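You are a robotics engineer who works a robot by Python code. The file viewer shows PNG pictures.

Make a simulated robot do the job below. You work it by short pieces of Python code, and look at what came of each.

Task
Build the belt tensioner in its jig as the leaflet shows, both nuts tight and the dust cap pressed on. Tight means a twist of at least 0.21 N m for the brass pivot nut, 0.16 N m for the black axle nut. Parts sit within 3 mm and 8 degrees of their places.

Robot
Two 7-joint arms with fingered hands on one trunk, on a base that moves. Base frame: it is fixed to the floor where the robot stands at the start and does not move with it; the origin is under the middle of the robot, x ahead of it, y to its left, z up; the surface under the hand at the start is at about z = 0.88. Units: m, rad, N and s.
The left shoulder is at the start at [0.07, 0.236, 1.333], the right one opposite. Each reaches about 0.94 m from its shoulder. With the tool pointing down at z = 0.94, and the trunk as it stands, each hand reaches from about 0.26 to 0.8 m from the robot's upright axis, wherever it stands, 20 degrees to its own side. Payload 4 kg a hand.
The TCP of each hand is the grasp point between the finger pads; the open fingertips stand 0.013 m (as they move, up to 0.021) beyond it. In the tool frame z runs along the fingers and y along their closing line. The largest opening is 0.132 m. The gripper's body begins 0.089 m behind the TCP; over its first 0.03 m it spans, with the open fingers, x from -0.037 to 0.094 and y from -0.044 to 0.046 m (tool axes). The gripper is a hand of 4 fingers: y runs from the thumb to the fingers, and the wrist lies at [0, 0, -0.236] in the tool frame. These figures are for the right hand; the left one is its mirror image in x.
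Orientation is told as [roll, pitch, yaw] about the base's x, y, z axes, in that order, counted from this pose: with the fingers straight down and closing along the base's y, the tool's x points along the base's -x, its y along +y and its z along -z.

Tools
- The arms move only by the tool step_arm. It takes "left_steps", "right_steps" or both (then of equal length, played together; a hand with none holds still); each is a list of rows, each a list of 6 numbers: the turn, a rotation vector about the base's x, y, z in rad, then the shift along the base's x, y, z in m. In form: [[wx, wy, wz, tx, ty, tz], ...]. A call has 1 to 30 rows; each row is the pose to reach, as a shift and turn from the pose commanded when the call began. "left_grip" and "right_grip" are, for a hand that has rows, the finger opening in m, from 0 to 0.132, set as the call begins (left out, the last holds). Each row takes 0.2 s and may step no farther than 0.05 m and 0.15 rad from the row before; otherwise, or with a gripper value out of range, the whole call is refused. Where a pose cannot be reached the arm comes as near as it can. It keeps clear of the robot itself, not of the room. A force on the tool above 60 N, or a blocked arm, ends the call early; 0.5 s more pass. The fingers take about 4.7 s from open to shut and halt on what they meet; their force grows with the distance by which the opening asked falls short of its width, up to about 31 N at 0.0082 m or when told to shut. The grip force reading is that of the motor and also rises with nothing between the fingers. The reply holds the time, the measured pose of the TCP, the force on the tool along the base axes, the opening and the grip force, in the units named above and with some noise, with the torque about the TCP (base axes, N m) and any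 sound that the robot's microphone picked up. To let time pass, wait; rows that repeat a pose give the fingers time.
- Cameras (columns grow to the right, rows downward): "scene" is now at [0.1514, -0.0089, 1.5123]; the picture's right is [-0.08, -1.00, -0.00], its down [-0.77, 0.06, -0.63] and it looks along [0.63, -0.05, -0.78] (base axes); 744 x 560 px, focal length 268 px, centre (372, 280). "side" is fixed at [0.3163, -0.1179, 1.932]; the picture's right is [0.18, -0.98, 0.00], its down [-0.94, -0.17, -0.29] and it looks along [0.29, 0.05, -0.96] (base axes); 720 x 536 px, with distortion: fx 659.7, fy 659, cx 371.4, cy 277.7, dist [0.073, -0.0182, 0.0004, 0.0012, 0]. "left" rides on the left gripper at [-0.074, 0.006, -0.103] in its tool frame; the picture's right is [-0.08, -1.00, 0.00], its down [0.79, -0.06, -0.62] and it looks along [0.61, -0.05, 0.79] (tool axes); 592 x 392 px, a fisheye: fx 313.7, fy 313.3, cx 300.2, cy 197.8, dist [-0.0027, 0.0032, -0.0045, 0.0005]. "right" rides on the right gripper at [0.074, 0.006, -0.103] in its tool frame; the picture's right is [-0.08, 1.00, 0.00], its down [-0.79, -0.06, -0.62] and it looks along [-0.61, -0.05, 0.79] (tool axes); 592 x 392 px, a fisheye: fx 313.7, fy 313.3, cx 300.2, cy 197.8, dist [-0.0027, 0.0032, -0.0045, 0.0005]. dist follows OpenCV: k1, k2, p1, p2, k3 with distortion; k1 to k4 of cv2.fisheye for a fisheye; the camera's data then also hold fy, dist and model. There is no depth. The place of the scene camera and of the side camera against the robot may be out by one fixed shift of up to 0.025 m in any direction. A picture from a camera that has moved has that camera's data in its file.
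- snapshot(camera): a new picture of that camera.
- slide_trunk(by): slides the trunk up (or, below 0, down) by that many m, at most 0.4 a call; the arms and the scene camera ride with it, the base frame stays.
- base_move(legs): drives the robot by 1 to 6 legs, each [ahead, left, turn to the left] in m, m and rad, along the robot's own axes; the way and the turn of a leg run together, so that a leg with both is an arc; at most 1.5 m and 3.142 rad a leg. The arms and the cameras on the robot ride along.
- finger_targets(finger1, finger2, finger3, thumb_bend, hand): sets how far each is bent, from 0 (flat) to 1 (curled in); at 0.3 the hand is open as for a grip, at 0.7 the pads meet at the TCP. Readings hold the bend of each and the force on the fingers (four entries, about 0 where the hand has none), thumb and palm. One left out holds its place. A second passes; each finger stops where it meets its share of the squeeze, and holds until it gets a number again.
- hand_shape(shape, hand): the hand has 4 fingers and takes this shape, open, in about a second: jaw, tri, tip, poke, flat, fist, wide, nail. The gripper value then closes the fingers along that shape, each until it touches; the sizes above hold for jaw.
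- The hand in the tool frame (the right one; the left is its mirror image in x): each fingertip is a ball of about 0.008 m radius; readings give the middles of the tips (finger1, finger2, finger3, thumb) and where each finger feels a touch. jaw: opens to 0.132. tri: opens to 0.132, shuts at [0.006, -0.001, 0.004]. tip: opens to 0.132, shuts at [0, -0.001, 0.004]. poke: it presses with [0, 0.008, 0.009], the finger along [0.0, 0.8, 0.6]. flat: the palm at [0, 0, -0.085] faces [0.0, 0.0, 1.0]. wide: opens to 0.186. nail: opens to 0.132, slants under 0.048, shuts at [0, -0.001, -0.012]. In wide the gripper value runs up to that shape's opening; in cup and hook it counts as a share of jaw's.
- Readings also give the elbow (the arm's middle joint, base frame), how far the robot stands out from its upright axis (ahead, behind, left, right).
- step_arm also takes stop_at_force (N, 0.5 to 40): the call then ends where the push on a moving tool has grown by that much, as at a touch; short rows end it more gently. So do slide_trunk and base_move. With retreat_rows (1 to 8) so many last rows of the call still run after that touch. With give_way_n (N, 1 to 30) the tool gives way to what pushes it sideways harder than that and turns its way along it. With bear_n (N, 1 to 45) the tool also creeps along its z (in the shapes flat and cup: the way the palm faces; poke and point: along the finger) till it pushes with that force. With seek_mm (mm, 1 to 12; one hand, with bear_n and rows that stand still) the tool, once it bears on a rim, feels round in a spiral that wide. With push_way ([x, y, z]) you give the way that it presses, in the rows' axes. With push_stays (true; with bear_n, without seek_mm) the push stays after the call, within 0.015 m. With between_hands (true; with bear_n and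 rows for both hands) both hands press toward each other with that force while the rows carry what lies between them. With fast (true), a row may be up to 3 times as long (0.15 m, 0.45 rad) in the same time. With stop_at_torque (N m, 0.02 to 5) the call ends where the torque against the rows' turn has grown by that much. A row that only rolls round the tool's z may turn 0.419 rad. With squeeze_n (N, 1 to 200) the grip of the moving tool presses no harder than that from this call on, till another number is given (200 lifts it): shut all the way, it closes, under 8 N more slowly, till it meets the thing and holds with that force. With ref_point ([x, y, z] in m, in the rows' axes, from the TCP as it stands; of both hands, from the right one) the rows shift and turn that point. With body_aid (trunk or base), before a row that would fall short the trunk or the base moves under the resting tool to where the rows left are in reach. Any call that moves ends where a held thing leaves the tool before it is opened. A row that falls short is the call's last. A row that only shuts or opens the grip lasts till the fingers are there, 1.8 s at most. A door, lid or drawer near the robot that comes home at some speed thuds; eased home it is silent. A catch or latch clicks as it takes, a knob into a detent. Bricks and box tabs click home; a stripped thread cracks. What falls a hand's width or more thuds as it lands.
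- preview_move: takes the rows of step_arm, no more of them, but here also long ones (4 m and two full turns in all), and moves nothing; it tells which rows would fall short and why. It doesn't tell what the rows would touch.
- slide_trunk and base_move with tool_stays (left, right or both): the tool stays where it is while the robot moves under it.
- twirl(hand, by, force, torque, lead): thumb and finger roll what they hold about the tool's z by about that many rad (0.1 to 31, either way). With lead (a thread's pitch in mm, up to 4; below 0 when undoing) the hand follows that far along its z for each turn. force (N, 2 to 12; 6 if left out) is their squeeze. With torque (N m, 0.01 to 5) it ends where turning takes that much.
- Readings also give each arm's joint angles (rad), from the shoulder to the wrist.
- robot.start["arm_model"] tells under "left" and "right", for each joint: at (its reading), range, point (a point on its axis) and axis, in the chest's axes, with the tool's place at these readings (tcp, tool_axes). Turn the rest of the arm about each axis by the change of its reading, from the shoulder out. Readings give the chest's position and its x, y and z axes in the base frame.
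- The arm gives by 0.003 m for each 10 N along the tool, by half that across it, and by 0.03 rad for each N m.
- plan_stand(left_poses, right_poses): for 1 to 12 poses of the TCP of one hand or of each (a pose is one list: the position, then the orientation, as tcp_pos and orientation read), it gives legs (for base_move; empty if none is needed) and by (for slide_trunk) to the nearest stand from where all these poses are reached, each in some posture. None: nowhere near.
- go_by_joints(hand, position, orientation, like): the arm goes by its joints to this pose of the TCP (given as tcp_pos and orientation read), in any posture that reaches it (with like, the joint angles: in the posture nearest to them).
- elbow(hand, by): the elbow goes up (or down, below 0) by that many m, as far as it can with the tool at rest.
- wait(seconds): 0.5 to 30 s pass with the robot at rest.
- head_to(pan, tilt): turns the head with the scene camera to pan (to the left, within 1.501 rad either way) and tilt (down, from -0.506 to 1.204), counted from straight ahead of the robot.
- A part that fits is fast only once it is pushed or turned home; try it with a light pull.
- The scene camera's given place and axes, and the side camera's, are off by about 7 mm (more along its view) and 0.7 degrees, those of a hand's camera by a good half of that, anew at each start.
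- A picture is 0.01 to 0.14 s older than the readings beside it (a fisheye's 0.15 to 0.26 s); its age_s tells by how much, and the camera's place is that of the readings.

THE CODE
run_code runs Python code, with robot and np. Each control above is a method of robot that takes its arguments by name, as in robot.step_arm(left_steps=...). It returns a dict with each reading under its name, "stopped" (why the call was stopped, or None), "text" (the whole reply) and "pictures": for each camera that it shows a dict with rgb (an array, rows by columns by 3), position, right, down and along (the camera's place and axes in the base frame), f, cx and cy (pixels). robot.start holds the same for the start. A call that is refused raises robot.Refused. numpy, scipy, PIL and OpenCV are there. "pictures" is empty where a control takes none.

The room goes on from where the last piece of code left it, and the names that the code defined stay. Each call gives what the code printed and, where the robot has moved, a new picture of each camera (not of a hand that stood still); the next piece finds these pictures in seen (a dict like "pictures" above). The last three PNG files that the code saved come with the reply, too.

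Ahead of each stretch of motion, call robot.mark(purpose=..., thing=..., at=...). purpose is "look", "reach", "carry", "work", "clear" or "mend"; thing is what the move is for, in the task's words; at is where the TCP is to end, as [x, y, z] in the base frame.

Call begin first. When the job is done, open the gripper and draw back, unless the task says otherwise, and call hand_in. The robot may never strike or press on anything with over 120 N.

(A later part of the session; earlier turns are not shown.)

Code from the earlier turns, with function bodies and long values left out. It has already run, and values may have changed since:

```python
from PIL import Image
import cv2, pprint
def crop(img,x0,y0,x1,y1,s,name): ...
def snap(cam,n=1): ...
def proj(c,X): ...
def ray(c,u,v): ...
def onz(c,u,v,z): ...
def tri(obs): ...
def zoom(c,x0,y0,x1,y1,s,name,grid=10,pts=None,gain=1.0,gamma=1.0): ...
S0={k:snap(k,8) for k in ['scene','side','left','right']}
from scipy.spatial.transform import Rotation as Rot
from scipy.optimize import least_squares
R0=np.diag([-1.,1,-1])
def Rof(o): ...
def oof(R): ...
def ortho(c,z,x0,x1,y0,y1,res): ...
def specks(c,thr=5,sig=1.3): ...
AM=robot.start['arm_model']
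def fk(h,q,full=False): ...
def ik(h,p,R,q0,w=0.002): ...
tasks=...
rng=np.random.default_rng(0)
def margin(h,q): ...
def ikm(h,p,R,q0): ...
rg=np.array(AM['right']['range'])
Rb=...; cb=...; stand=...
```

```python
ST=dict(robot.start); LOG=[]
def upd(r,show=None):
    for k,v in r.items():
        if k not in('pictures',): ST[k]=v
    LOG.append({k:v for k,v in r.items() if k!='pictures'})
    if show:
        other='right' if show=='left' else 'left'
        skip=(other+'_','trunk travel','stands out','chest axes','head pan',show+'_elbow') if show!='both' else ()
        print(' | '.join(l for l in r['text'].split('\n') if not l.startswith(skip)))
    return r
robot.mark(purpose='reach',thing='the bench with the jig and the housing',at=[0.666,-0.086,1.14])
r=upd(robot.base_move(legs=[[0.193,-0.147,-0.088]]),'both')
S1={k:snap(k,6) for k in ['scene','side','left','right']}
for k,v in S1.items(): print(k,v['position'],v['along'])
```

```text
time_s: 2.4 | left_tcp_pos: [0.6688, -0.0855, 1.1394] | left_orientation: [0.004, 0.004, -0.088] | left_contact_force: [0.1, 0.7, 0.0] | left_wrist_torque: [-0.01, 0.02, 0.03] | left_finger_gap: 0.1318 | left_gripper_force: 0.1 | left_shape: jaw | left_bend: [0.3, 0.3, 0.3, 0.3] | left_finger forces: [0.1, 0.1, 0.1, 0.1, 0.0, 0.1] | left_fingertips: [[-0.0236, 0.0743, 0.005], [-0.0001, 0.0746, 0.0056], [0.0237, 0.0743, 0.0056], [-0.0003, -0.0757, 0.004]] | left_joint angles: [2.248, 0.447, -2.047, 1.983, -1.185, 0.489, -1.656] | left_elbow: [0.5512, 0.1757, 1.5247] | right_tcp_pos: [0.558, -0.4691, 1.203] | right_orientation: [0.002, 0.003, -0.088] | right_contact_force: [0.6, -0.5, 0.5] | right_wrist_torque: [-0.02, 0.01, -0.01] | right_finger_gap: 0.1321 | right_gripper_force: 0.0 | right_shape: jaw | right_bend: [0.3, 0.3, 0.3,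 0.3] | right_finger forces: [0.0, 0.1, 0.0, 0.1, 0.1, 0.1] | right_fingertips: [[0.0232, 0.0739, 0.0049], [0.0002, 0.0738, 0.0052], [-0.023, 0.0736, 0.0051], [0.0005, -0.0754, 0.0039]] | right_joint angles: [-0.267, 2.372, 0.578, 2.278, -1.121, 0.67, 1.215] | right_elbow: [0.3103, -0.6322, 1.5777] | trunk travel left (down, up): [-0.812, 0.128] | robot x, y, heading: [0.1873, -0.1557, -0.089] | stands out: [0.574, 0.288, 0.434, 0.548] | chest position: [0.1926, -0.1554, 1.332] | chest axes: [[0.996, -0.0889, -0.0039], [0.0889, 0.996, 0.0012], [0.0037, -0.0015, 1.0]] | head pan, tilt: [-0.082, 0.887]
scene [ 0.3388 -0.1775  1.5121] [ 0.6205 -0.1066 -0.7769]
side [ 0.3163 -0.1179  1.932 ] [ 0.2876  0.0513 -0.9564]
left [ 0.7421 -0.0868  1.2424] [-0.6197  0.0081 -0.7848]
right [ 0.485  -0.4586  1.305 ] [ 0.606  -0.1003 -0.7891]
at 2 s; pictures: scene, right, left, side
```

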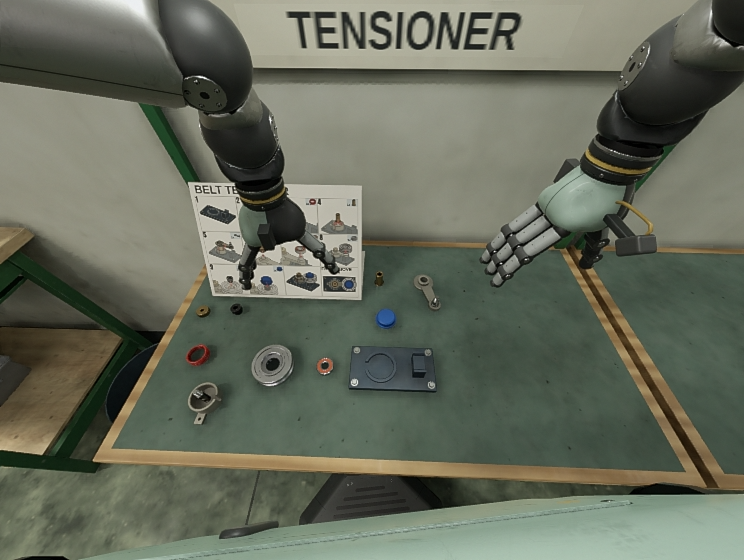

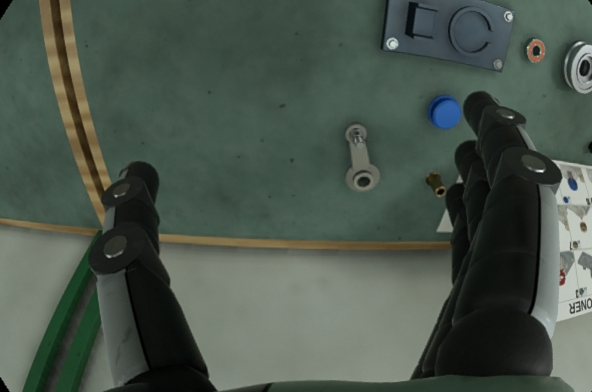

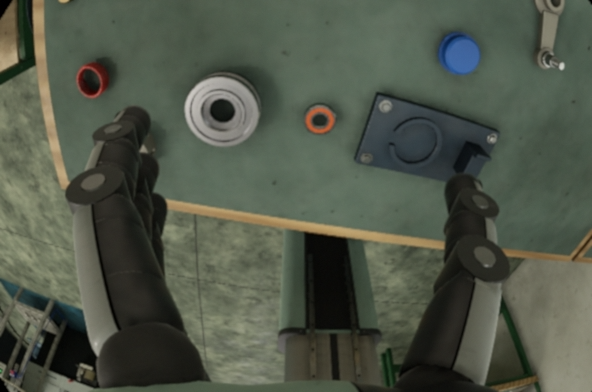

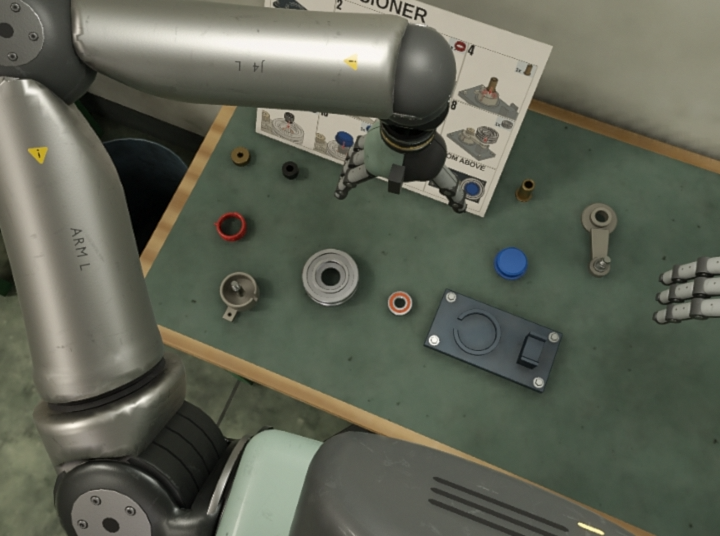

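```python
from scipy.sparse import lil_matrix
VIEWS={}; OBS={}; LM={}; CAL={k:np.zeros(6) for k in ['scene','side','left','right']}; VD={}; G=dict(zt=0.88,odo=np.zeros(3))
def addview(name,cam,p,stand=1):
    p=dict(p);p['cam']=cam;p['stand']=stand;p['name']=name
    Rm=np.stack([p['right'],p['down'],p['along']],1); U,_,Vt=np.linalg.svd(Rm); p['R']=U@Vt
    VIEWS[name]=p; VD[name]=np.zeros(6); OBS[name]={}
def corr(p,cal,vd,odo):
    R=p['R']; pos=p['position']
    if p['cam'] in('left','right'):
        piv=pos+R@np.array([0,-0.005,0.126]); Rd=Rot.from_rotvec(vd[:3]).as_matrix()
        pos=piv+Rd@(pos-piv)+vd[3:]; R=Rd@R
    elif p['cam']=='scene':
        pos=pos+vd[3:]; R=Rot.from_rotvec(vd[:3]).as_matrix()@R
    pos=pos+R@cal[3:]; R=R@Rot.from_rotvec(cal[:3]).as_matrix()
    if p['stand']==0 and p['cam']!='side':
        Rz=Rot.from_rotvec([0,0,odo[2]]).as_matrix(); pos=Rz@pos+[odo[0],odo[1],0]; R=Rz@R
    c=dict(p); c.update(position=pos,right=R[:,0],down=R[:,1],along=R[:,2],R=R); return c
def V(name,own=True):
    p=VIEWS[name]; return corr(p,CAL[p['cam']],VD[name]*(1 if own else 0),G['odo'])
def BA(verbose=True):
    vs=[v for v in VIEWS if OBS[v]]; cams=list(CAL)
    ls=[l for l in LM if sum(l in OBS[v] for v in vs)>=2]; li={l:i for i,l in enumerate(ls)}
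    flat=np.array([l.startswith('s_') for l in ls])
    x0=np.r_[np.concatenate([CAL[c] for c in cams]),G['zt'],G['odo'],np.concatenate([VD[v] for v in vs]),np.concatenate([LM[l] for l in ls])]
    ov=28; ol=ov+6*len(vs)
    ob={v:([li[l] for l in OBS[v] if l in li],np.array([OBS[v][l] for l in OBS[v] if l in li]).reshape(-1,3)) for v in vs}
    def f(x):
        L=x[ol:].reshape(-1,3); out=[]
        for i,v in enumerate(vs):
            p=VIEWS[v]; ci=cams.index(p['cam']); vd=x[ov+6*i:ov+6*i+6]
            c=corr(p,x[6*ci:6*ci+6],vd,x[25:28]); idx,uv=ob[v]
            e=((proj(c,L[idx])-uv[:,:2])/uv[:,2:3]).ravel() if idx else np.zeros(0)
            out+=[np.sign(e)*np.sqrt(4*np.log1p(e*e/4)),vd/np.array([.0012]*3+[.0004]*3)]
        for i,c in enumerate(cams): out.append(x[6*i:6*i+6]/(np.array([.005]*3+[.003]*3) if c in('left','right') else np.array([.01]*3+[.015]*3)))
        out+=[[(x[24]-.88)/.005],x[25:28]/.002,(L[flat,2]-x[24])/1e-5]
        return np.concatenate(out)
    n=len(f(x0)); Sp=lil_matrix((n,len(x0)),dtype=int); r=0
    for i,v in enumerate(vs):
        ci=cams.index(VIEWS[v]['cam'])
        for j in ob[v][0]:
            Sp[r:r+2,6*ci:6*ci+6]=1;Sp[r:r+2,25:28]=1;Sp[r:r+2,ov+6*i:ov+6*i+6]=1;Sp[r:r+2,ol+3*j:ol+3*j+3]=1;r+=2
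        for j in range(6): Sp[r,ov+6*i+j]=1;r+=1
    for j in range(28): Sp[r,j]=1;r+=1
    for j in np.nonzero(flat)[0]: Sp[r,24]=1;Sp[r,ol+3*j+2]=1;r+=1
    from scipy.optimize._numdiff import approx_derivative,group_columns
    grp=group_columns(Sp); x=x0.copy(); lam=1e-9
    for it in range(30):
        e=f(x); J=approx_derivative(f,x,method='2-point',abs_step=1e-7,sparsity=(Sp,grp)); H=(J.T@J).toarray(); g=J.T@e
        while True:
            dx=-np.linalg.solve(H+lam*np.diag(np.diag(H))+1e-3*np.eye(len(x)),g); e2=f(x+dx)
            if e2@e2<=e@e or lam>1e3: break
            lam*=30
        x=x+dx; lam=max(lam/30,1e-12)
        if e@e-e2@e2<0.01: break
    sd=np.sqrt(np.diag(np.linalg.inv(H+1e-3*np.eye(len(x)))))
    for i,c in enumerate(cams): CAL[c]=x[6*i:6*i+6]
    G['zt']=x[24];G['odo']=x[25:28]
    for i,v in enumerate(vs): VD[v]=x[ov+6*i:ov+6*i+6]
    for l in ls: LM[l]=x[ol+3*li[l]:ol+3*li[l]+3]
    if verbose:
        print('chi2',round(e2@e2),'dof',n-len(x),'zt',round(x[24],4),'+-',round(sd[24],4),'odo',x[25:28],'nl',len(ls))
        for i,c in enumerate(cams): print(' ',c,(CAL[c]*1000).round(1),'+-',(sd[6*i:6*i+6]*1000).round(1))
def vres(v):
    c=V(v); e={l:(proj(c,LM[l])[0]-o[:2]) for l,o in OBS[v].items()}
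    print(v,len(e),'rms',np.sqrt(np.mean([x@x for x in e.values()])).round(2) if e else 0,'vd',(VD[v]*1000).round(1))
for k in S0: addview(k+'0',k,S0[k],0)
for k in S1: addview(k+'1',k,S1[k],1)
man={'side0':dict(b1=(450.3,296.5),b2=(433.5,339.7),b3=(553.2,336.5),tab=(229,314),s_a=(349.67,358.61),s_b=(423.95,365.77),s_c=(383.39,252.32),s_d=(658.27,312.22),s_e=(663.63,257.88)),
'scene0':dict(b1=(419.8,283.2),b2=(419.6,305.2),b4=(484.2,311.8),tab=(297.3,320.5),s_a=(375.77,327.47),s_c=(376.94,273.33),s_f=(584.28,318.54),s_g=(273.96,319.82)),
'right0':dict(b1=(370.8,173.6),b2=(383.6,131.7),b3=(264.3,161.4),b4=(268.2,116.5),tab=(549.9,122.7),s_a=(459.23,97.27),s_b=(387.88,102.92),s_c=(430.93,193.3),s_d=(185.04,199.49),s_e=(197.66,235.96),s_f=(108.7,115.44),s_g=(567.84,128.17)),
'left0':dict(b2=(524.8,50.3),b4=(588.2,102),tab=(262.6,10.5),s_a=(430.79,60.57),s_b=(506.64,72.86)),
'left1':dict(b1=(385,105.5),b2=(366,158),b4=(491,138),s_a=(274,183),s_c=(285,52)),
'right1':dict(b1=(497.5,64.5),b2=(508,17),b3=(392,44),s_d=(282,106),s_e=(294,153)),
'scene1':dict(b1=(356.5,351),b2=(354.5,384),b3=(428,353),b4=(431.5,386))}
for v,d in man.items():
    for l,uv in d.items(): OBS[v][l]=np.array([*uv,0.4 if v[-1]=='0' else 1.0])
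for l in set(l for d in man.values() for l in d):
    LM[l]=tri([(V(v),*man[v][l]) for v in man if l in man[v]])[0]
BA()
for v in man: vres(v)
for l in sorted(LM): print(l,LM[l])
```

```text
chi2 73 dof 67 zt 0.8794 +- 0.0029 odo [-0.001   0.0002  0.0003] nl 12
  scene [-6.   4.3  3.9 -2.5 10.9  5.1] +- [7.1 5.2 3.4 4.1 5.5 3.4]
  side [-2.  -3.7 -3.  -5.   9.8 18.3] +- [7.4 5.3 3.4 5.9 8.  4.7]
  left [ 0.2 -0.8 -1.2 -0.7  1.8  0.2] +- [4.4 3.6 3.5 2.5 2.3 2.3]
  right [-1.9 -3.7  1.1 -0.5  1.9  0.9] +- [3.6 3.  3.  2.4 2.3 2.2]
side0 9 rms 0.16 vd [0. 0. 0. 0. 0. 0.]
scene0 8 rms 0.19 vd [-0.1  0.8 -0.2 -0.1 -0.  -0. ]
right0 12 rms 0.13 vd [ 0.1 -0.4 -0.3  0.2  0.1  0. ]
left0 5 rms 0.22 vd [-0.1  0.2 -0.  -0.1 -0.   0.1]
left1 5 rms 21.45 vd [ 0.1 -0.3  0.1  0.1  0.  -0.1]
right1 5 rms 3.11 vd [-0.2  0.4  0.2 -0.2 -0.1 -0. ]
scene1 4 rms 0.57 vd [ 0.1 -0.7  0.1  0.1  0.   0. ]
b1 [ 0.6063 -0.1854  0.8933]
b2 [ 0.5316 -0.1694  0.8941]
b3 [ 0.5716 -0.3521  0.8917]
b4 [ 0.4961 -0.3357  0.8946]
s_a [ 0.4818 -0.045   0.8794]
s_b [ 0.4916 -0.1614  0.8794]
s_c [ 0.6659 -0.0666  0.8794]
s_d [ 0.6442 -0.5125  0.8794]
s_e [ 0.737  -0.5154  0.8794]
s_f [ 0.4607 -0.6024  0.8794]
s_g [0.529  0.2218 0.8794]
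tab [0.5169 0.1571 0.8868]
at 2 s; pictures: none, as the robot has not moved
```

```python
TU=np.array([0.9778,-0.2096]); TV=np.array([0.2096,0.9778])  # bench axes
def ospecks(v,thr=2.5,maxmm=3.0):
    c=V(v); res=0.0005; x0,x1,y0,y1=0.25,1.0,-0.75,0.40
    xs=np.arange(x1,x0,-res); ys=np.arange(y1,y0,-res)
    X,Y=np.meshgrid(xs,ys,indexing='ij'); W=np.stack([X.ravel(),Y.ravel(),np.full(X.size,G['zt'])],1)
    p=proj(c,W).astype(np.float32); U=p[:,0].reshape(X.shape);Vv=p[:,1].reshape(X.shape)
    g=cv2.remap(c['rgb'].astype(np.float32),U,Vv,cv2.INTER_CUBIC); L=g.mean(2)
    D=np.linalg.norm(W-c['position'],axis=1).reshape(X.shape); mm=D*D/(c['position'][2]-G['zt'])/c['f']*1000
    gb=cv2.GaussianBlur(g,(0,0),1.5); Lb=gb.mean(2)+1e-3
    mat=((gb[...,1]-gb[...,0])/Lb>0.06)&((gb[...,1]-gb[...,2])/Lb>0.03)&(Lb>30)&(Lb<150)&(mm<maxmm)
    a_=X*TU[0]+Y*TU[1]; b_=X*TV[0]+Y*TV[1]
    mat&=(a_>0.425)&(b_<0.41)&(b_>-0.66)
    mat=cv2.erode(mat.astype(np.uint8),cv2.getStructuringElement(cv2.MORPH_ELLIPSE,(33,33)))
    a=cv2.GaussianBlur(L,(0,0),2.5); b=cv2.medianBlur(np.clip(a*1.7,0,255).astype(np.uint8),33).astype(np.float32)/1.7
    d=cv2.GaussianBlur(b,(0,0),3)-a
    m=(d==cv2.dilate(d,np.ones((21,21))))&(d>thr)&(mat>0); out=[]; r=10; yy,xx=np.mgrid[-r:r+1,-r:r+1]
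    for i,j in zip(*np.nonzero(m)):
        pt=d[i-r:i+r+1,j-r:j+r+1]
        if pt.shape!=xx.shape: continue
        w=np.maximum(pt-0.45*d[i,j],0)
        if max(w[0].max(),w[-1].max(),w[:,0].max(),w[:,-1].max())>0: continue
        P_=np.array([xs[i]-res*(w*yy).sum()/w.sum(),ys[j]-res*(w*xx).sum()/w.sum(),G['zt']])
        out.append((*proj(c,P_)[0],d[i,j],mm[i,j]))
    return np.array(out).reshape(-1,4)
SP={}
def assoc(tol=0.003):
    for v in OBS:
        if v in SP:
            for l in [l for l in OBS[v] if l.startswith('s_')]: del OBS[v][l]
    for l in [l for l in LM if l.startswith('s_')]: del LM[l]
    det=[]
    for v in SP:
        c=V(v)
        for u,w,d,mm in SP[v]: det.append((v,u,w,d,mm,onz(c,u,w,G['zt'])))
    det.sort(key=lambda t:-t[3]); XY=np.array([t[5] for t in det]); used=np.zeros(len(det),bool); n=0
    for i in range(len(det)):
        if used[i]: continue
        J=[j for j in np.nonzero((np.linalg.norm(XY-XY[i],axis=1)<tol)&~used)[0]]
        used[J]=True
        if len(set('side' if det[j][0].startswith('side') else det[j][0] for j in J))<2: continue
        l='s_%d'%n;n+=1;LM[l]=XY[J].mean(0)
        for j in J:
            v,u,w,d,mm,_=det[j]; OBS[v][l]=np.array([u,w,np.sqrt(0.15**2+(0.8/d)**2+(0.15/mm)**2)])
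del OBS['left1']['b4']
for v in ['left1','right1','scene1']:
    for l in OBS[v]: OBS[v][l][2]=1.5
del OBS['right1']['s_e']
BA(False)
for v in VIEWS: SP[v]=ospecks(v,maxmm=5); print(v,len(SP[v]))
assoc(0.004);BA();assoc(0.0025);BA()
for v in VIEWS: vres(v)
for l in sorted(LM):
    if l[:2]!='s_': print(l,LM[l])
zoom(S1['side'],205,200,275,330,9,'a.png')
zoom(S1['scene'],175,295,255,430,8,'b.png')
zoom(S1['left'],345,85,510,190,8,'c.png',gain=1.6)
```

```text
scene0 44
side0 36
left0 9
right0 40
scene1 74
side1 38
left1 20
right1 22
chi2 118 dof 395 zt 0.8799 +- 0.0027 odo [-0.0008  0.0001 -0.0001] nl 64
  scene [-4.7  4.9  4.  -1.5 12.7  5. ] +- [1.6 2.2 2.4 2.3 2.2 2.8]
  side [-0.7 -3.3 -2.9 -4.4 11.  18. ] +- [2.2 1.6 2.7 2.8 3.1 4.3]
  left [-2.5  2.  -1.3 -0.8  1.1 -0.3] +- [1.6 2.1 2.4 2.4 2.2 2.1]
  right [-3.3 -4.5  1.6 -0.7  1.4  0.6] +- [1.6 2.  2.4 2.3 2.1 2.1]
chi2 100 dof 391 zt 0.88 +- 0.0027 odo [-0.0009  0.     -0.0001] nl 62
  scene [-4.7  4.9  4.  -1.5 12.7  4.9] +- [1.6 2.2 2.4 2.3 2.2 2.8]
  side [-0.8 -3.2 -2.9 -4.4 11.  18. ] +- [2.2 1.6 2.7 2.8 3.1 4.3]
  left [-2.7  2.1 -1.1 -0.8  1.1 -0.3] +- [1.6 2.1 2.4 2.4 2.2 2.1]
  right [-3.2 -4.6  1.6 -0.7  1.4  0.5] +- [1.6 2.  2.4 2.3 2.1 2.1]
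scene0 36 rms 0.15 vd [ 0.2 -0.3  0.1  0.2  0.1 -0.2]
side0 34 rms 0.11 vd [0. 0. 0. 0. 0. 0.]
left0 11 rms 0.22 vd [-0.1  0.7 -0.5 -0.2  0.1  0.4]
right0 42 rms 0.17 vd [-0.5 -0.6  0.2  0.  -0.2  0.3]
scene1 59 rms 0.42 vd [-0.2  0.4 -0.2 -0.2 -0.1  0.1]
side1 36 rms 0.08 vd [0. 0. 0. 0. 0. 0.]
left1 19 rms 0.23 vd [ 0.  -0.6  0.7  0.2 -0.1 -0.4]
right1 23 rms 0.35 vd [ 0.4  0.4 -0.5  0.   0.2 -0.3]
b1 [ 0.6066 -0.1866  0.8931]
b2 [ 0.5316 -0.1706  0.8947]
b3 [ 0.5715 -0.3533  0.8921]
b4 [ 0.4958 -0.3369  0.8953]
tab [0.5168 0.1558 0.8872]
at 2 s; pictures: a.png, b.png, c.png
```

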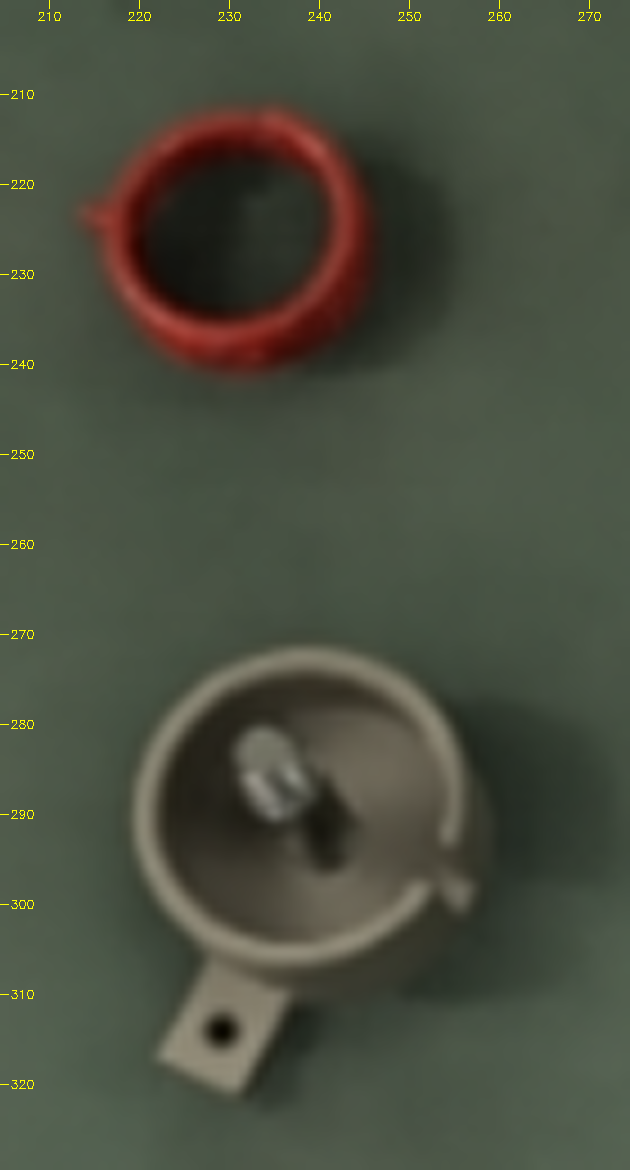

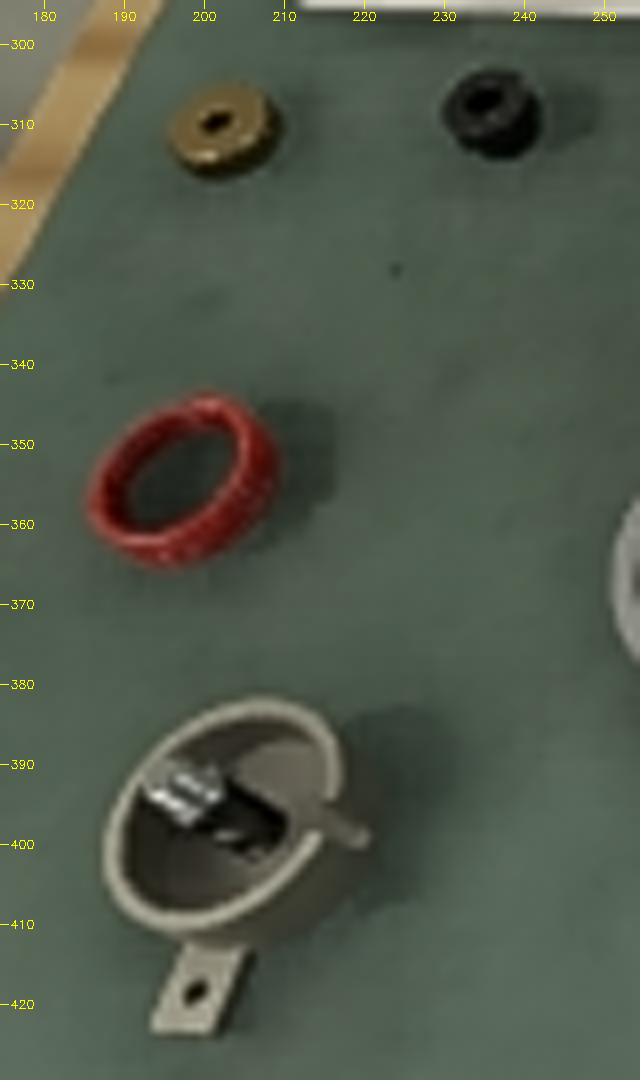

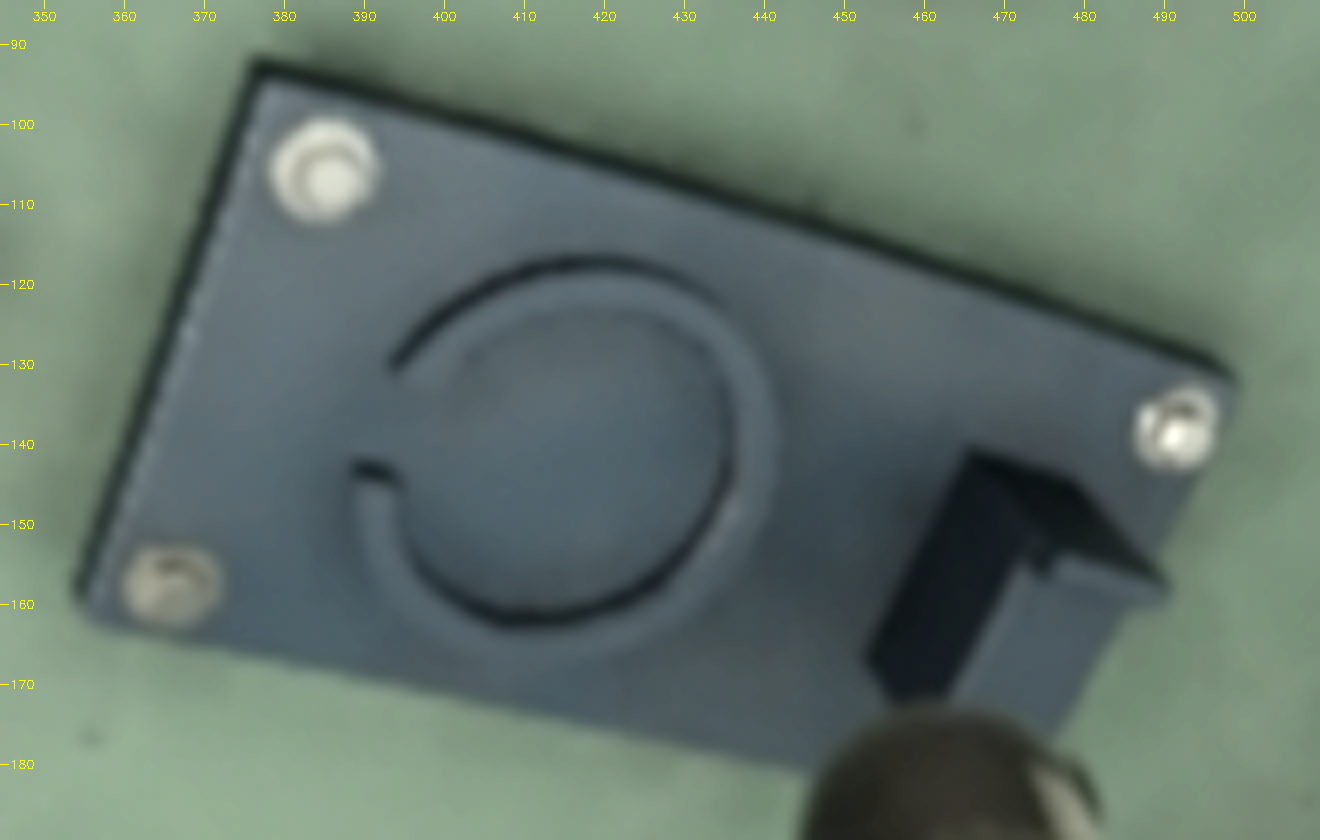

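```python
from scipy.ndimage import map_coordinates
def circ(p,a,R=None):
    d=np.stack([p[3]*np.cos(a),p[3]*np.sin(a),0*a],1)
    if R is not None: d=d@R.T
    return np.array(p[:3])+d
def edges(c,p,w=2.0,part='all',pol=0,n=90,R=None,minmag=3):
    a0=np.arctan2(c['position'][1]-p[1],c['position'][0]-p[0])
    if part=='all': a=np.linspace(0,2*np.pi,n,endpoint=False)
    elif part=='near': a=a0+np.linspace(-1.35,1.35,n//2)
    elif part=='far': a=a0+np.pi+np.linspace(-1.5,1.5,n//2)
    else: a=np.concatenate([np.radians(np.arange(s,e,360/n)) for s,e in part])
    uv=proj(c,circ(p,a,R)); t=proj(c,circ(p,a+1e-3,R))-uv; t/=np.linalg.norm(t,axis=1)[:,None]; nn=np.stack([t[:,1],-t[:,0]],1)
    nn*=np.sign(((uv-proj(c,p[:3]))*nn).sum(1))[:,None]
    s=np.arange(-w-.5,w+.51,.125); Q=uv[:,None]+nn[:,None]*s[None,:,None]
    im=c['rgb'].astype(np.float32)
    pr=np.stack([cv2.remap(im[...,k],Q[...,0].astype(np.float32),Q[...,1].astype(np.float32),cv2.INTER_CUBIC) for k in range(3)],-1)
    g=pr[:,8:]-pr[:,:-8]; s=s[4:-4]
    m=np.linalg.norm(g,axis=-1)/1.7 if pol==0 else g.mean(-1)*pol
    out=[]
    for i in range(len(a)):
        if not(3<uv[i,0]<im.shape[1]-4 and 3<uv[i,1]<im.shape[0]-4): continue
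        j=np.argmax(m[i])
        if j==0 or j==len(s)-1 or m[i,j]<minmag: continue
        lo=j;hi=j
        while lo>0 and m[i,lo-1]>0.8*m[i,j]: lo-=1
        while hi<len(s)-1 and m[i,hi+1]>0.8*m[i,j]: hi+=1
        ww=m[i,lo:hi+1]-0.8*m[i,j]; ss=(ww*s[lo:hi+1]).sum()/ww.sum()
        out.append((a[i],*(uv[i]+nn[i]*ss),*nn[i]))
    return np.array(out).reshape(-1,5)
def fitc(p,specs,free=(0,1,2,3),ws=(2.5,1.5,1.2),name='',quiet=False):
    p=np.array(p,float); free=list(free)
    specs=[(s,'all',0) if isinstance(s,(str,dict)) else s for s in specs]
    cs=[V(s[0]) if isinstance(s[0],str) else s[0] for s in specs]
    for w in ws:
        E=[edges(c,p,w,s[1],s[2]) for c,s in zip(cs,specs)]
        def f(x):
            q=p.copy();q[free]=x/1000
            return np.concatenate([((proj(c,circ(q,e[:,0]))-e[:,1:3])*e[:,3:5]).sum(1) for c,e in zip(cs,E) if len(e)])
        s=least_squares(f,p[free]*1000,loss='cauchy',f_scale=0.25); p[free]=s.x/1000
    if not quiet: print(name,p,'n',[len(e) for e in E],'med',np.median(np.abs(s.fun)).round(2),'inl',(np.abs(s.fun)<.5).mean().round(2))
    return p
AA=np.linspace(0,2*np.pi,48,endpoint=False)
def show(views,ctr,half,circles=(),name='a.png',size=450,pts=None,gain=1.3,gamma=0.85,cols=3):
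    tiles=[]
    for v in views:
        c=V(v) if isinstance(v,str) else v
        B=proj(c,np.array(ctr[:3])+half*np.array([c['right'],-c['right'],c['down'],-c['down']])); m=proj(c,ctr[:3])[0]; hw=np.abs(B-m).max()
        s=size/(2*hw); M=np.array([[s,0,size/2-s*m[0]],[0,s,size/2-s*m[1]]])
        im=cv2.warpAffine(c['rgb'],M,(size,size),flags=cv2.INTER_CUBIC); im=np.clip(255*(gain*im/255.)**gamma,0,255).astype(np.uint8)
        for k,p in enumerate(circles):
            W=circ(p,AA) if np.ndim(p)==1 else p
            for q in proj(c,W): cv2.circle(im,(int((q[0]*s+M[0,2])*16),int((q[1]*s+M[1,2])*16)),14,[(255,0,255),(0,255,255),(255,255,0),(0,255,0)][k%4],-1,cv2.LINE_AA,4)
        stp=10 if hw<50 else 20 if hw<130 else 50
        for x in range(int((m[0]-hw)//stp+1)*stp,int(m[0]+hw),stp):
            X=int(x*s+M[0,2]+.5);cv2.line(im,(X,0),(X,6),(255,255,0));cv2.putText(im,str(x),(X-11,17),0,.35,(255,255,0))
        for y in range(int((m[1]-hw)//stp+1)*stp,int(m[1]+hw),stp):
            Y=int(y*s+M[1,2]+.5);cv2.line(im,(0,Y),(6,Y),(255,255,0));cv2.putText(im,str(y),(8,Y+4),0,.35,(255,255,0))
        cv2.putText(im,c.get('name',''),(size-90,size-8),0,.5,(255,255,255)); tiles.append(im)
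    cols=min(cols,len(tiles))
    while len(tiles)%cols: tiles.append(tiles[0]*0)
    Image.fromarray(np.vstack([np.hstack(tiles[i:i+cols]) for i in range(0,len(tiles),cols)])).save(name)
def T(*o): 
    X,e=tri([(V(v),u,w) for v,u,w in o]); print('tri',X,np.round(e,4)); return X
stud=T(('side1',233.7,283.4),('scene1',195.7,392.5),('right0',557.3,156.3))
hc=fitc([*stud[:2],0.912,0.029],[(v,'all',-1) for v in ['side1','scene1','scene0']],name='housing outer')
hi=fitc([*hc[:3],0.025],[(v,'all',1) for v in ['side1','scene1','scene0']],name='housing inner')
show(['side1','scene1','scene0'],hc,0.055,[hc,hi,[*hc[:2],.88,hc[3]],[*stud,0.005]],'a.png')
rc=onz(V('side1'),476.5,331.6,.897)
ri=fitc([*rc,0.031],[(v,'far',1) for v in ['side1','scene1','left1','left0','right0','right1']],name='ring inner top')
ro=fitc([*ri[:3],0.037],[(v,'near',-1) for v in ['side1','scene1','left1','left0','right0','right1']],name='ring outer top')
show(['side1','scene1','left1','left0','right0','right1'],ri,0.05,[ri,ro],'b.png')
```

```text
tri [0.5539 0.1458 0.9399] [0.001  0.0019 0.0011]
housing outer [0.5549 0.1467 0.9084 0.0288] n [88, 87, 87] med 0.08 inl 0.98
housing inner [0.5544 0.1463 0.9092 0.0249] n [87, 88, 85] med 0.16 inl 0.94
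ring inner top [ 0.5568 -0.2342  0.8967  0.0312] n [45, 42, 45, 45, 37, 37] med 0.14 inl 0.92
ring outer top [ 0.5569 -0.2344  0.8978  0.0358] n [41, 44, 36, 38, 42, 45] med 0.09 inl 0.99
at 2 s; pictures: a.png, b.png
```

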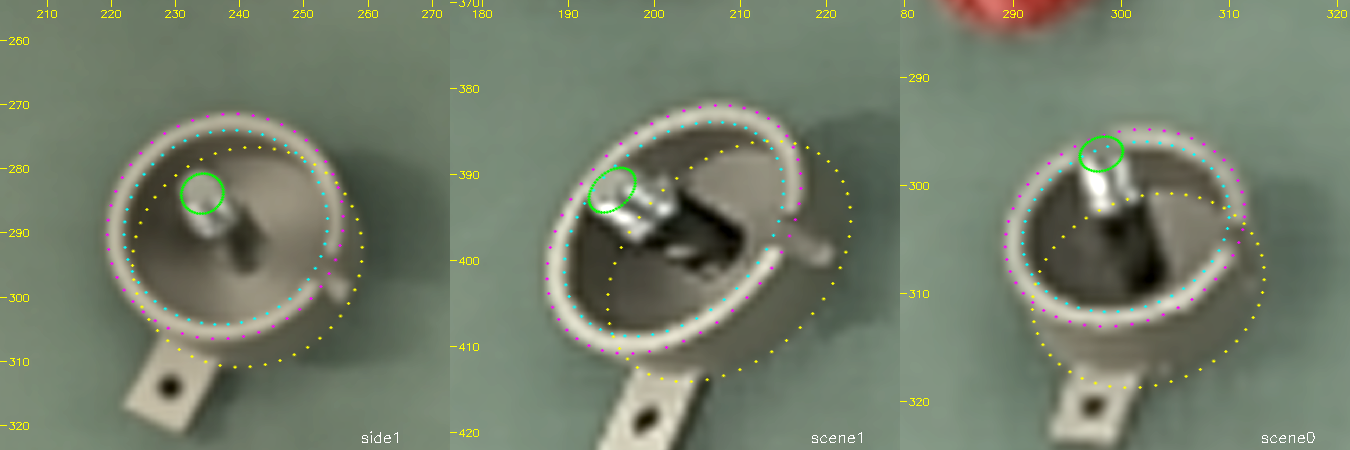

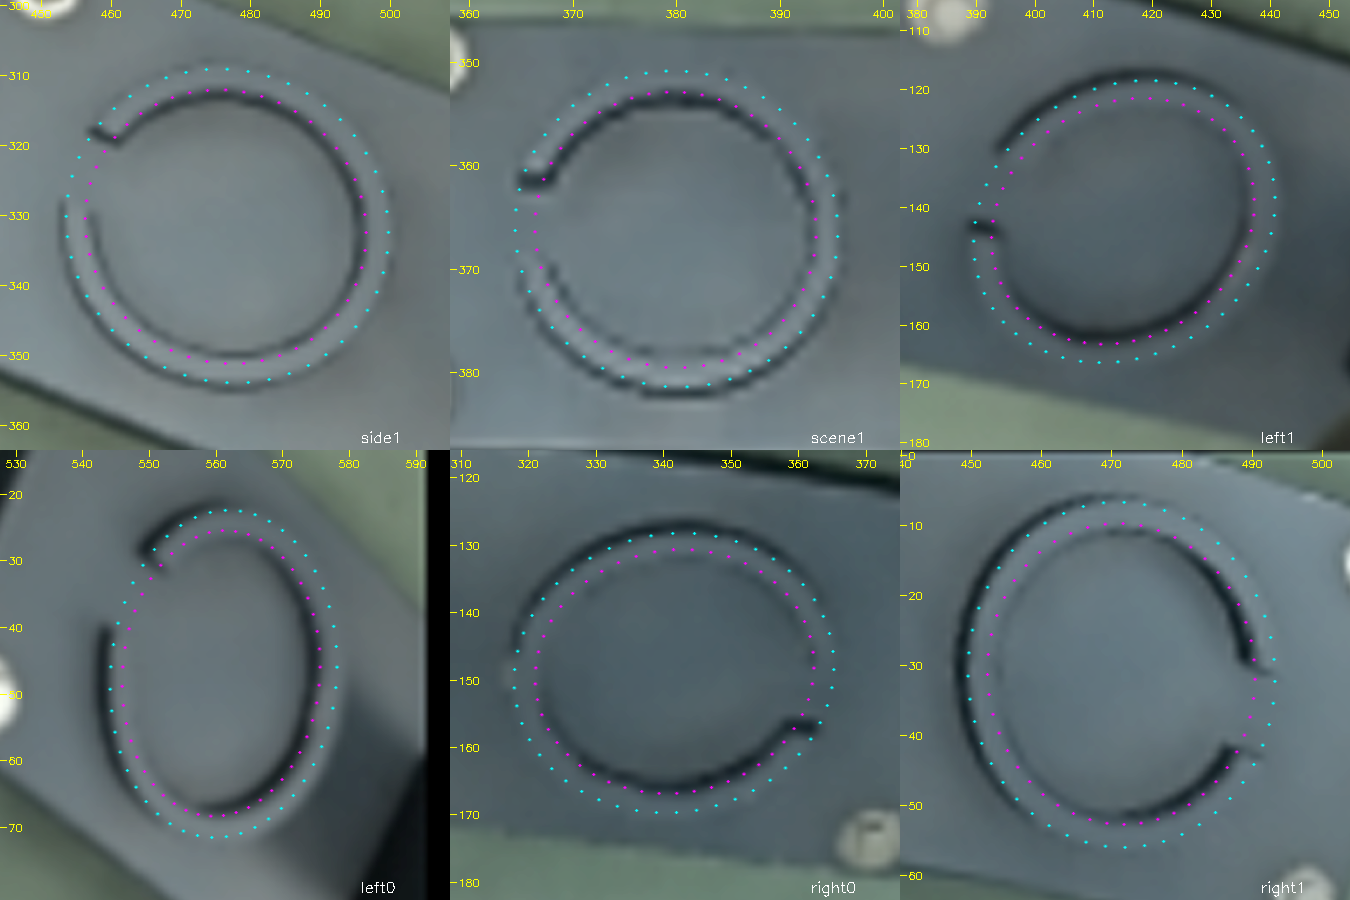

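```python
PARTS={}
def g0(u,v,z,r): return [*onz(V('side1'),u,v,z),r]
PARTS['pul']=fitc(g0(329.8,275.3,.906,.044),['side1','scene1','scene0','left1'],name='pulley')
PARTS['bear']=fitc(g0(399.3,302,.89,.019),[(v,'far',0) for v in ['side1','scene1','scene0','left1','right0','right1']],name='bearing')
PARTS['cap']=fitc(g0(511.5,260,.898,.022),[(v,'all',-1) for v in ['side1','scene1','left1','right0','right1']],name='cap')
PARTS['spr']=fitc(g0(230,224.5,.897,.022),[(v,'far',0) for v in ['side1','scene1','scene0','left1']],name='spring')
PARTS['bn']=np.r_[T(('side1',239.7,154.2),('scene1',201.5,309.7),('scene0',289,246.8)),.015]
PARTS['kn']=np.r_[T(('side1',289.2,168),('scene1',235,307)),.013]
PARTS['bush']=np.r_[T(('side1',528.2,184),('scene0',436.7,227.8),('right0',318,270.2)),.009]
PARTS['hub']=np.r_[T(('side1',601.3,215.8),('scene0',474.8,235.7),('right0',253.5,256.5)),.016]
PARTS['hub']=fitc([*PARTS['hub'][:3],.0105],[(v,'all',1) for v in ['side1','scene1','right0','right1']],name='hub bore')
show(['side1','scene1','left1'],PARTS['pul'],0.06,[PARTS['pul']],'a.png')
show(['side1','scene1','left1'],PARTS['spr'],0.04,[PARTS['spr']],'b.png')
show(['side1','scene1','left1','right0','right1','scene0'],[.75,-.41,.89],0.085,[PARTS['hub']],'c.png')
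```

```text
pulley [0.6035 0.0083 0.9084 0.0447] n [90, 90, 80, 90] med 0.13 inl 0.99
bearing [ 0.5844 -0.1083  0.8894  0.0187] n [45, 45, 45, 45, 39, 24] med 0.3 inl 0.75
cap [ 0.6806 -0.2739  0.8993  0.0225] n [81, 87, 71, 62, 77] med 0.21 inl 0.76
spring [0.662  0.1875 0.8978 0.0192] n [43, 44, 45, 45] med 0.14 inl 0.93
tri [0.7923 0.2045 0.8921] [0.0005 0.0001 0.0004]
tri [0.7779 0.1132 0.902 ] [0.0003 0.0003]
tri [ 0.8119 -0.2817  0.9176] [0.0005 0.001  0.0007]
tri [ 0.7861 -0.4085  0.8963] [0.0002 0.0007 0.0006]
hub bore [ 0.7857 -0.4082  0.8964  0.0105] n [90, 90, 90, 90] med 0.11 inl 0.99
at 2 s; pictures: a.png, b.png, c.png
```

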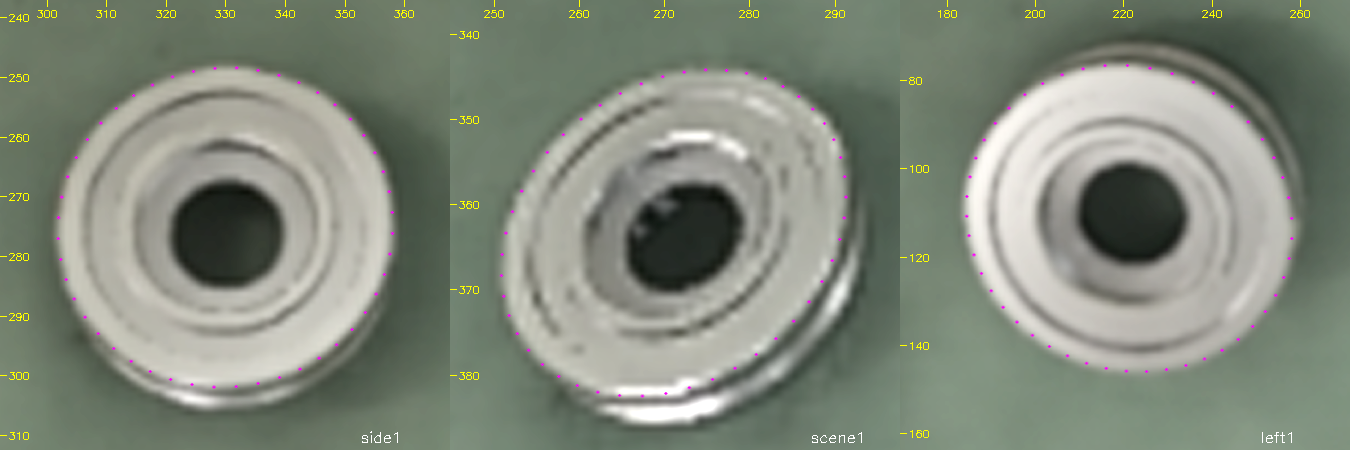

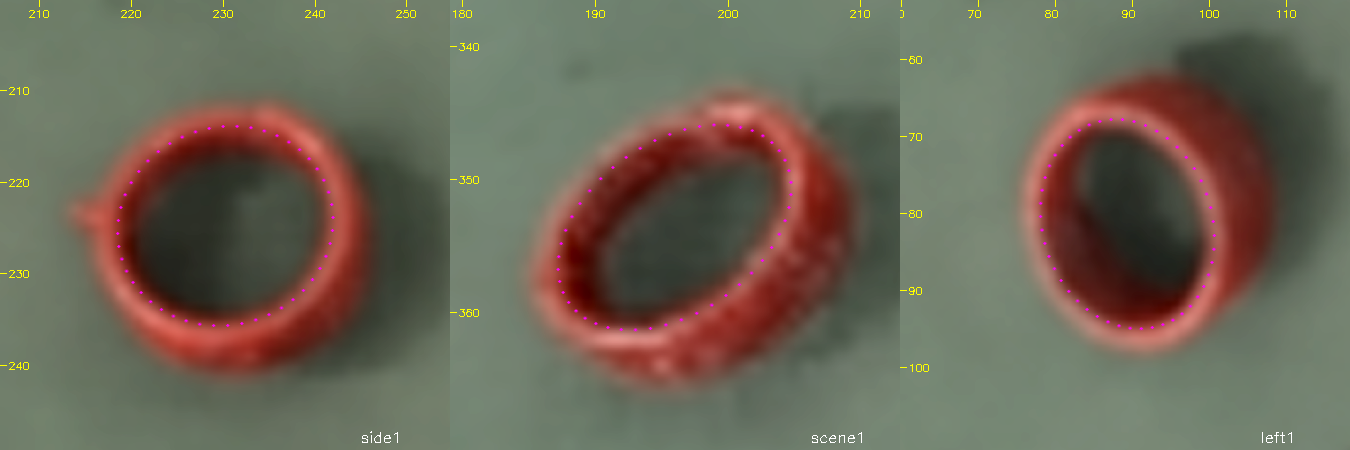

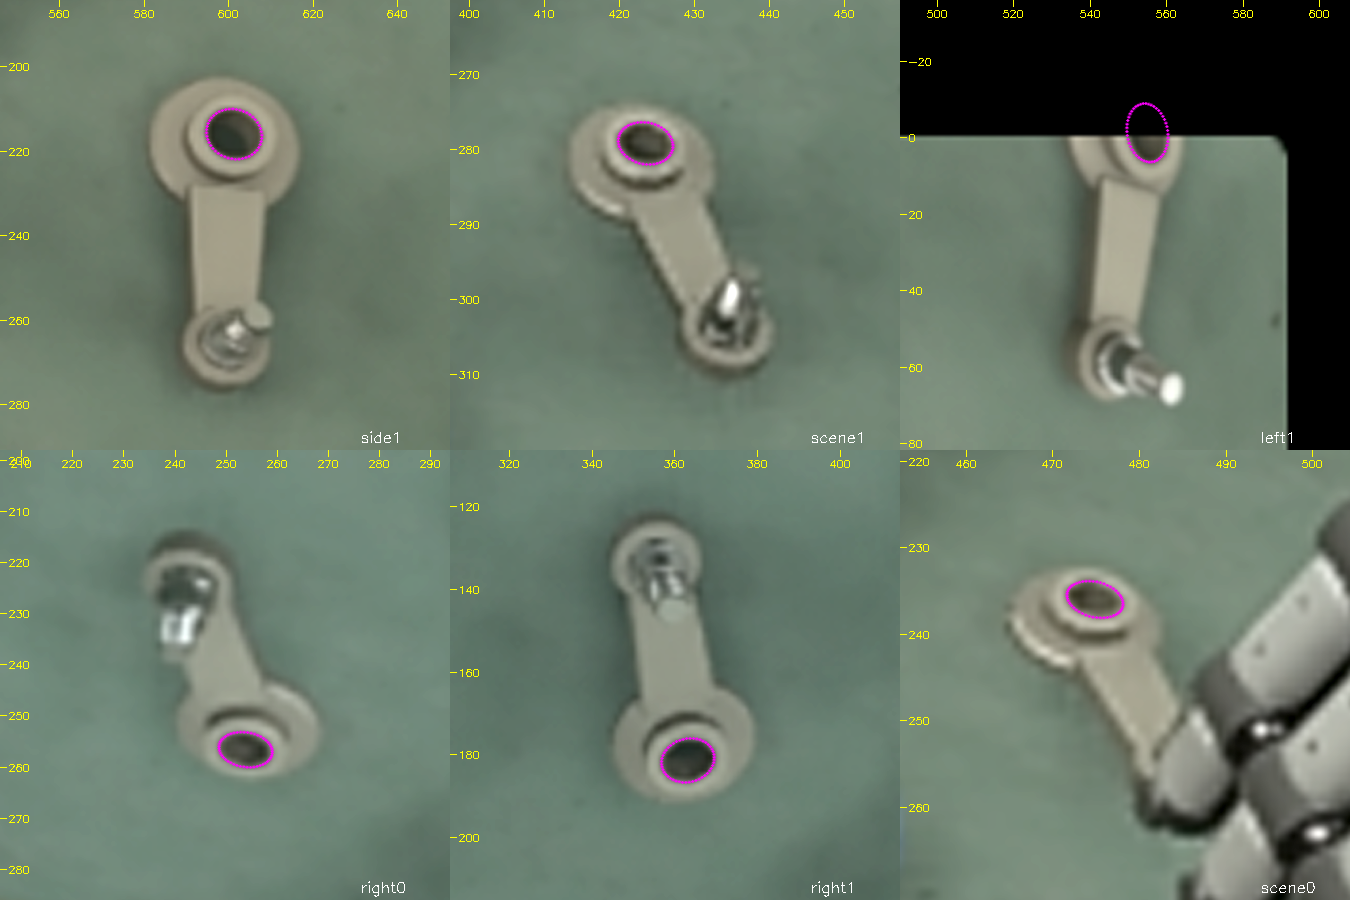

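```python
from scipy.interpolate import BSpline
def pose(h): return np.array(ST[h+'_tcp_pos'],float),Rof(ST[h+'_orientation'])
def yawof(h): return ST[h+'_orientation'][2]
def mkrows(h,target,yaw=None,via=(),step=0.04,rstep=0.13,tilt=(0,0),minrows=2,hold=0,rotspan=(0,1),dyaw=None,level=True):
    p0,Rc=pose(h); pts=np.array([p0,*via,target],float); k=min(2,len(pts)-1)
    kn=np.r_[[0]*k,np.linspace(0,1,len(pts)-k+1),[1]*k]; C=BSpline(kn,pts,k)(np.linspace(0,1,400))
    sl=np.r_[0,np.cumsum(np.linalg.norm(np.diff(C,axis=0),axis=1))]+np.arange(400)*1e-12
    y0=yawof(h)
    if dyaw is None: dyaw=0 if yaw is None else (yaw-y0+np.pi)%(2*np.pi)-np.pi
    Rz=Rot.from_rotvec([0,0,dyaw]).as_matrix()
    Rt=Rot.from_rotvec([*tilt,0]).as_matrix()@Rof([0,0,y0+dyaw]); fix=Rot.from_matrix(Rt@(Rz@Rc).T).as_rotvec()*(1 if level else 0)
    for n in range(minrows,31):
        v=np.minimum(1,np.minimum(np.arange(n)+.8,n-np.arange(n)-.4)/2.5); s=np.cumsum(v)/v.sum()
        u=np.clip((s-rotspan[0])/(rotspan[1]-rotspan[0]),0,1)
        if v.max()/v.sum()*sl[-1]<=step and np.diff(np.r_[0,u]).max()*np.hypot(dyaw,np.linalg.norm(fix))<=rstep: break
    rows=[]
    for si,ui in zip(s,u):
        p=np.array([np.interp(si*sl[-1],sl,C[:,j]) for j in range(3)])
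        rv=(Rot.from_rotvec(fix*ui)*Rot.from_rotvec([0,0,dyaw*ui])).as_rotvec()
        rows.append([float(a) for a in (*rv,*(p-p0))])
    return rows+[rows[-1]]*hold
def arm(h,rows,grip=None,quiet=False,**kw):
    a={h+'_steps':[[float(x) for x in r] for r in rows]}
    if grip is not None: a[h+'_grip']=grip
    return upd(robot.step_arm(**a,**kw),None if quiet else h)
def pre(h,rows): 
    r=robot.preview_move(**{h+'_steps':rows}); print(len(rows),'rows:',r['text']); return r
NV=[2]
def look(cams,n=4,sp=True):
    names=[]
    for cam in cams:
        nm='%s%d'%(cam,NV[0]); addview(nm,cam,snap(cam,n)); names.append(nm)
        VIEWS[nm]['st']={k:v for k,v in ST.items() if k not in('pictures','arm_model')}
        if sp: SP[nm]=ospecks(nm,maxmm=4)
    NV[0]+=1; print(names,[len(SP.get(n,[])) for n in names]); return names
rows=mkrows('left',[0.5547,0.1465,0.985],np.radians(141),via=[[0.56,0.13,1.07]],hold=1)
pre('left',rows)
robot.mark(purpose='reach',thing='the housing',at=[0.5547,0.1465,0.905])
r=arm('left',rows,grip=0.085)
look(['left'])
assoc(0.003);BA();vres('left2')
```

```text
23 rows: every row is in reach
left fingertips at the last pose, as now bent (base frame): [[0.488, 0.105, 0.98], [0.506, 0.09, 0.98], [0.524, 0.076, 0.98], [0.601, 0.207, 0.982]]
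time_s: 7.4 | left_tcp_pos: [0.5545, 0.1491, 0.9842] | left_orientation: [-0.001, -0.003, 2.458] | left_contact_force: [0.1, -0.8, -0.6] | left_wrist_torque: [-0.05, 0.0, -0.01] | left_finger_gap: 0.0853 | left_gripper_force: 0.1 | left_shape: jaw | left_bend: [0.45, 0.45, 0.45, 0.44] | left_finger forces: [0.0, 0.1, 0.1, 0.1, 0.0, 0.0] | left_fingertips: [[-0.023, 0.0506, 0.0044], [0.0012, 0.05, 0.0049], [0.0224, 0.0498, 0.0049], [0.0, -0.0517, 0.0038]] | left_joint angles: [2.105, 1.265, -2.323, 2.405, -1.299, -0.072, 0.476] | left joints allow a turn about the tool's z of: [3.491, -2.443] | robot x, y, heading: [0.1872, -0.1556, -0.089] | chest position: [0.1905, -0.1537, 1.3324]
['left2'] [17]
chi2 109 dof 393 zt 0.8799 +- 0.0027 odo [-0.0009  0.     -0.0001] nl 63
  scene [-4.7  4.9  4.  -1.5 12.7  5. ] +- [1.6 2.2 2.4 2.3 2.2 2.8]
  side [-0.7 -3.2 -2.9 -4.4 11.  18. ] +- [2.2 1.6 2.7 2.8 3.1 4.3]
  left [-2.5  2.  -1.2 -0.8  1.1 -0.3] +- [1.6 2.1 2.4 2.4 2.2 2.1]
  right [-3.3 -4.6  1.6 -0.7  1.4  0.6] +- [1.6 2.  2.4 2.3 2.1 2.1]
left2 0 rms 0 vd [0. 0. 0. 0. 0. 0.]
at 7 s; pictures: scene, left, side
```

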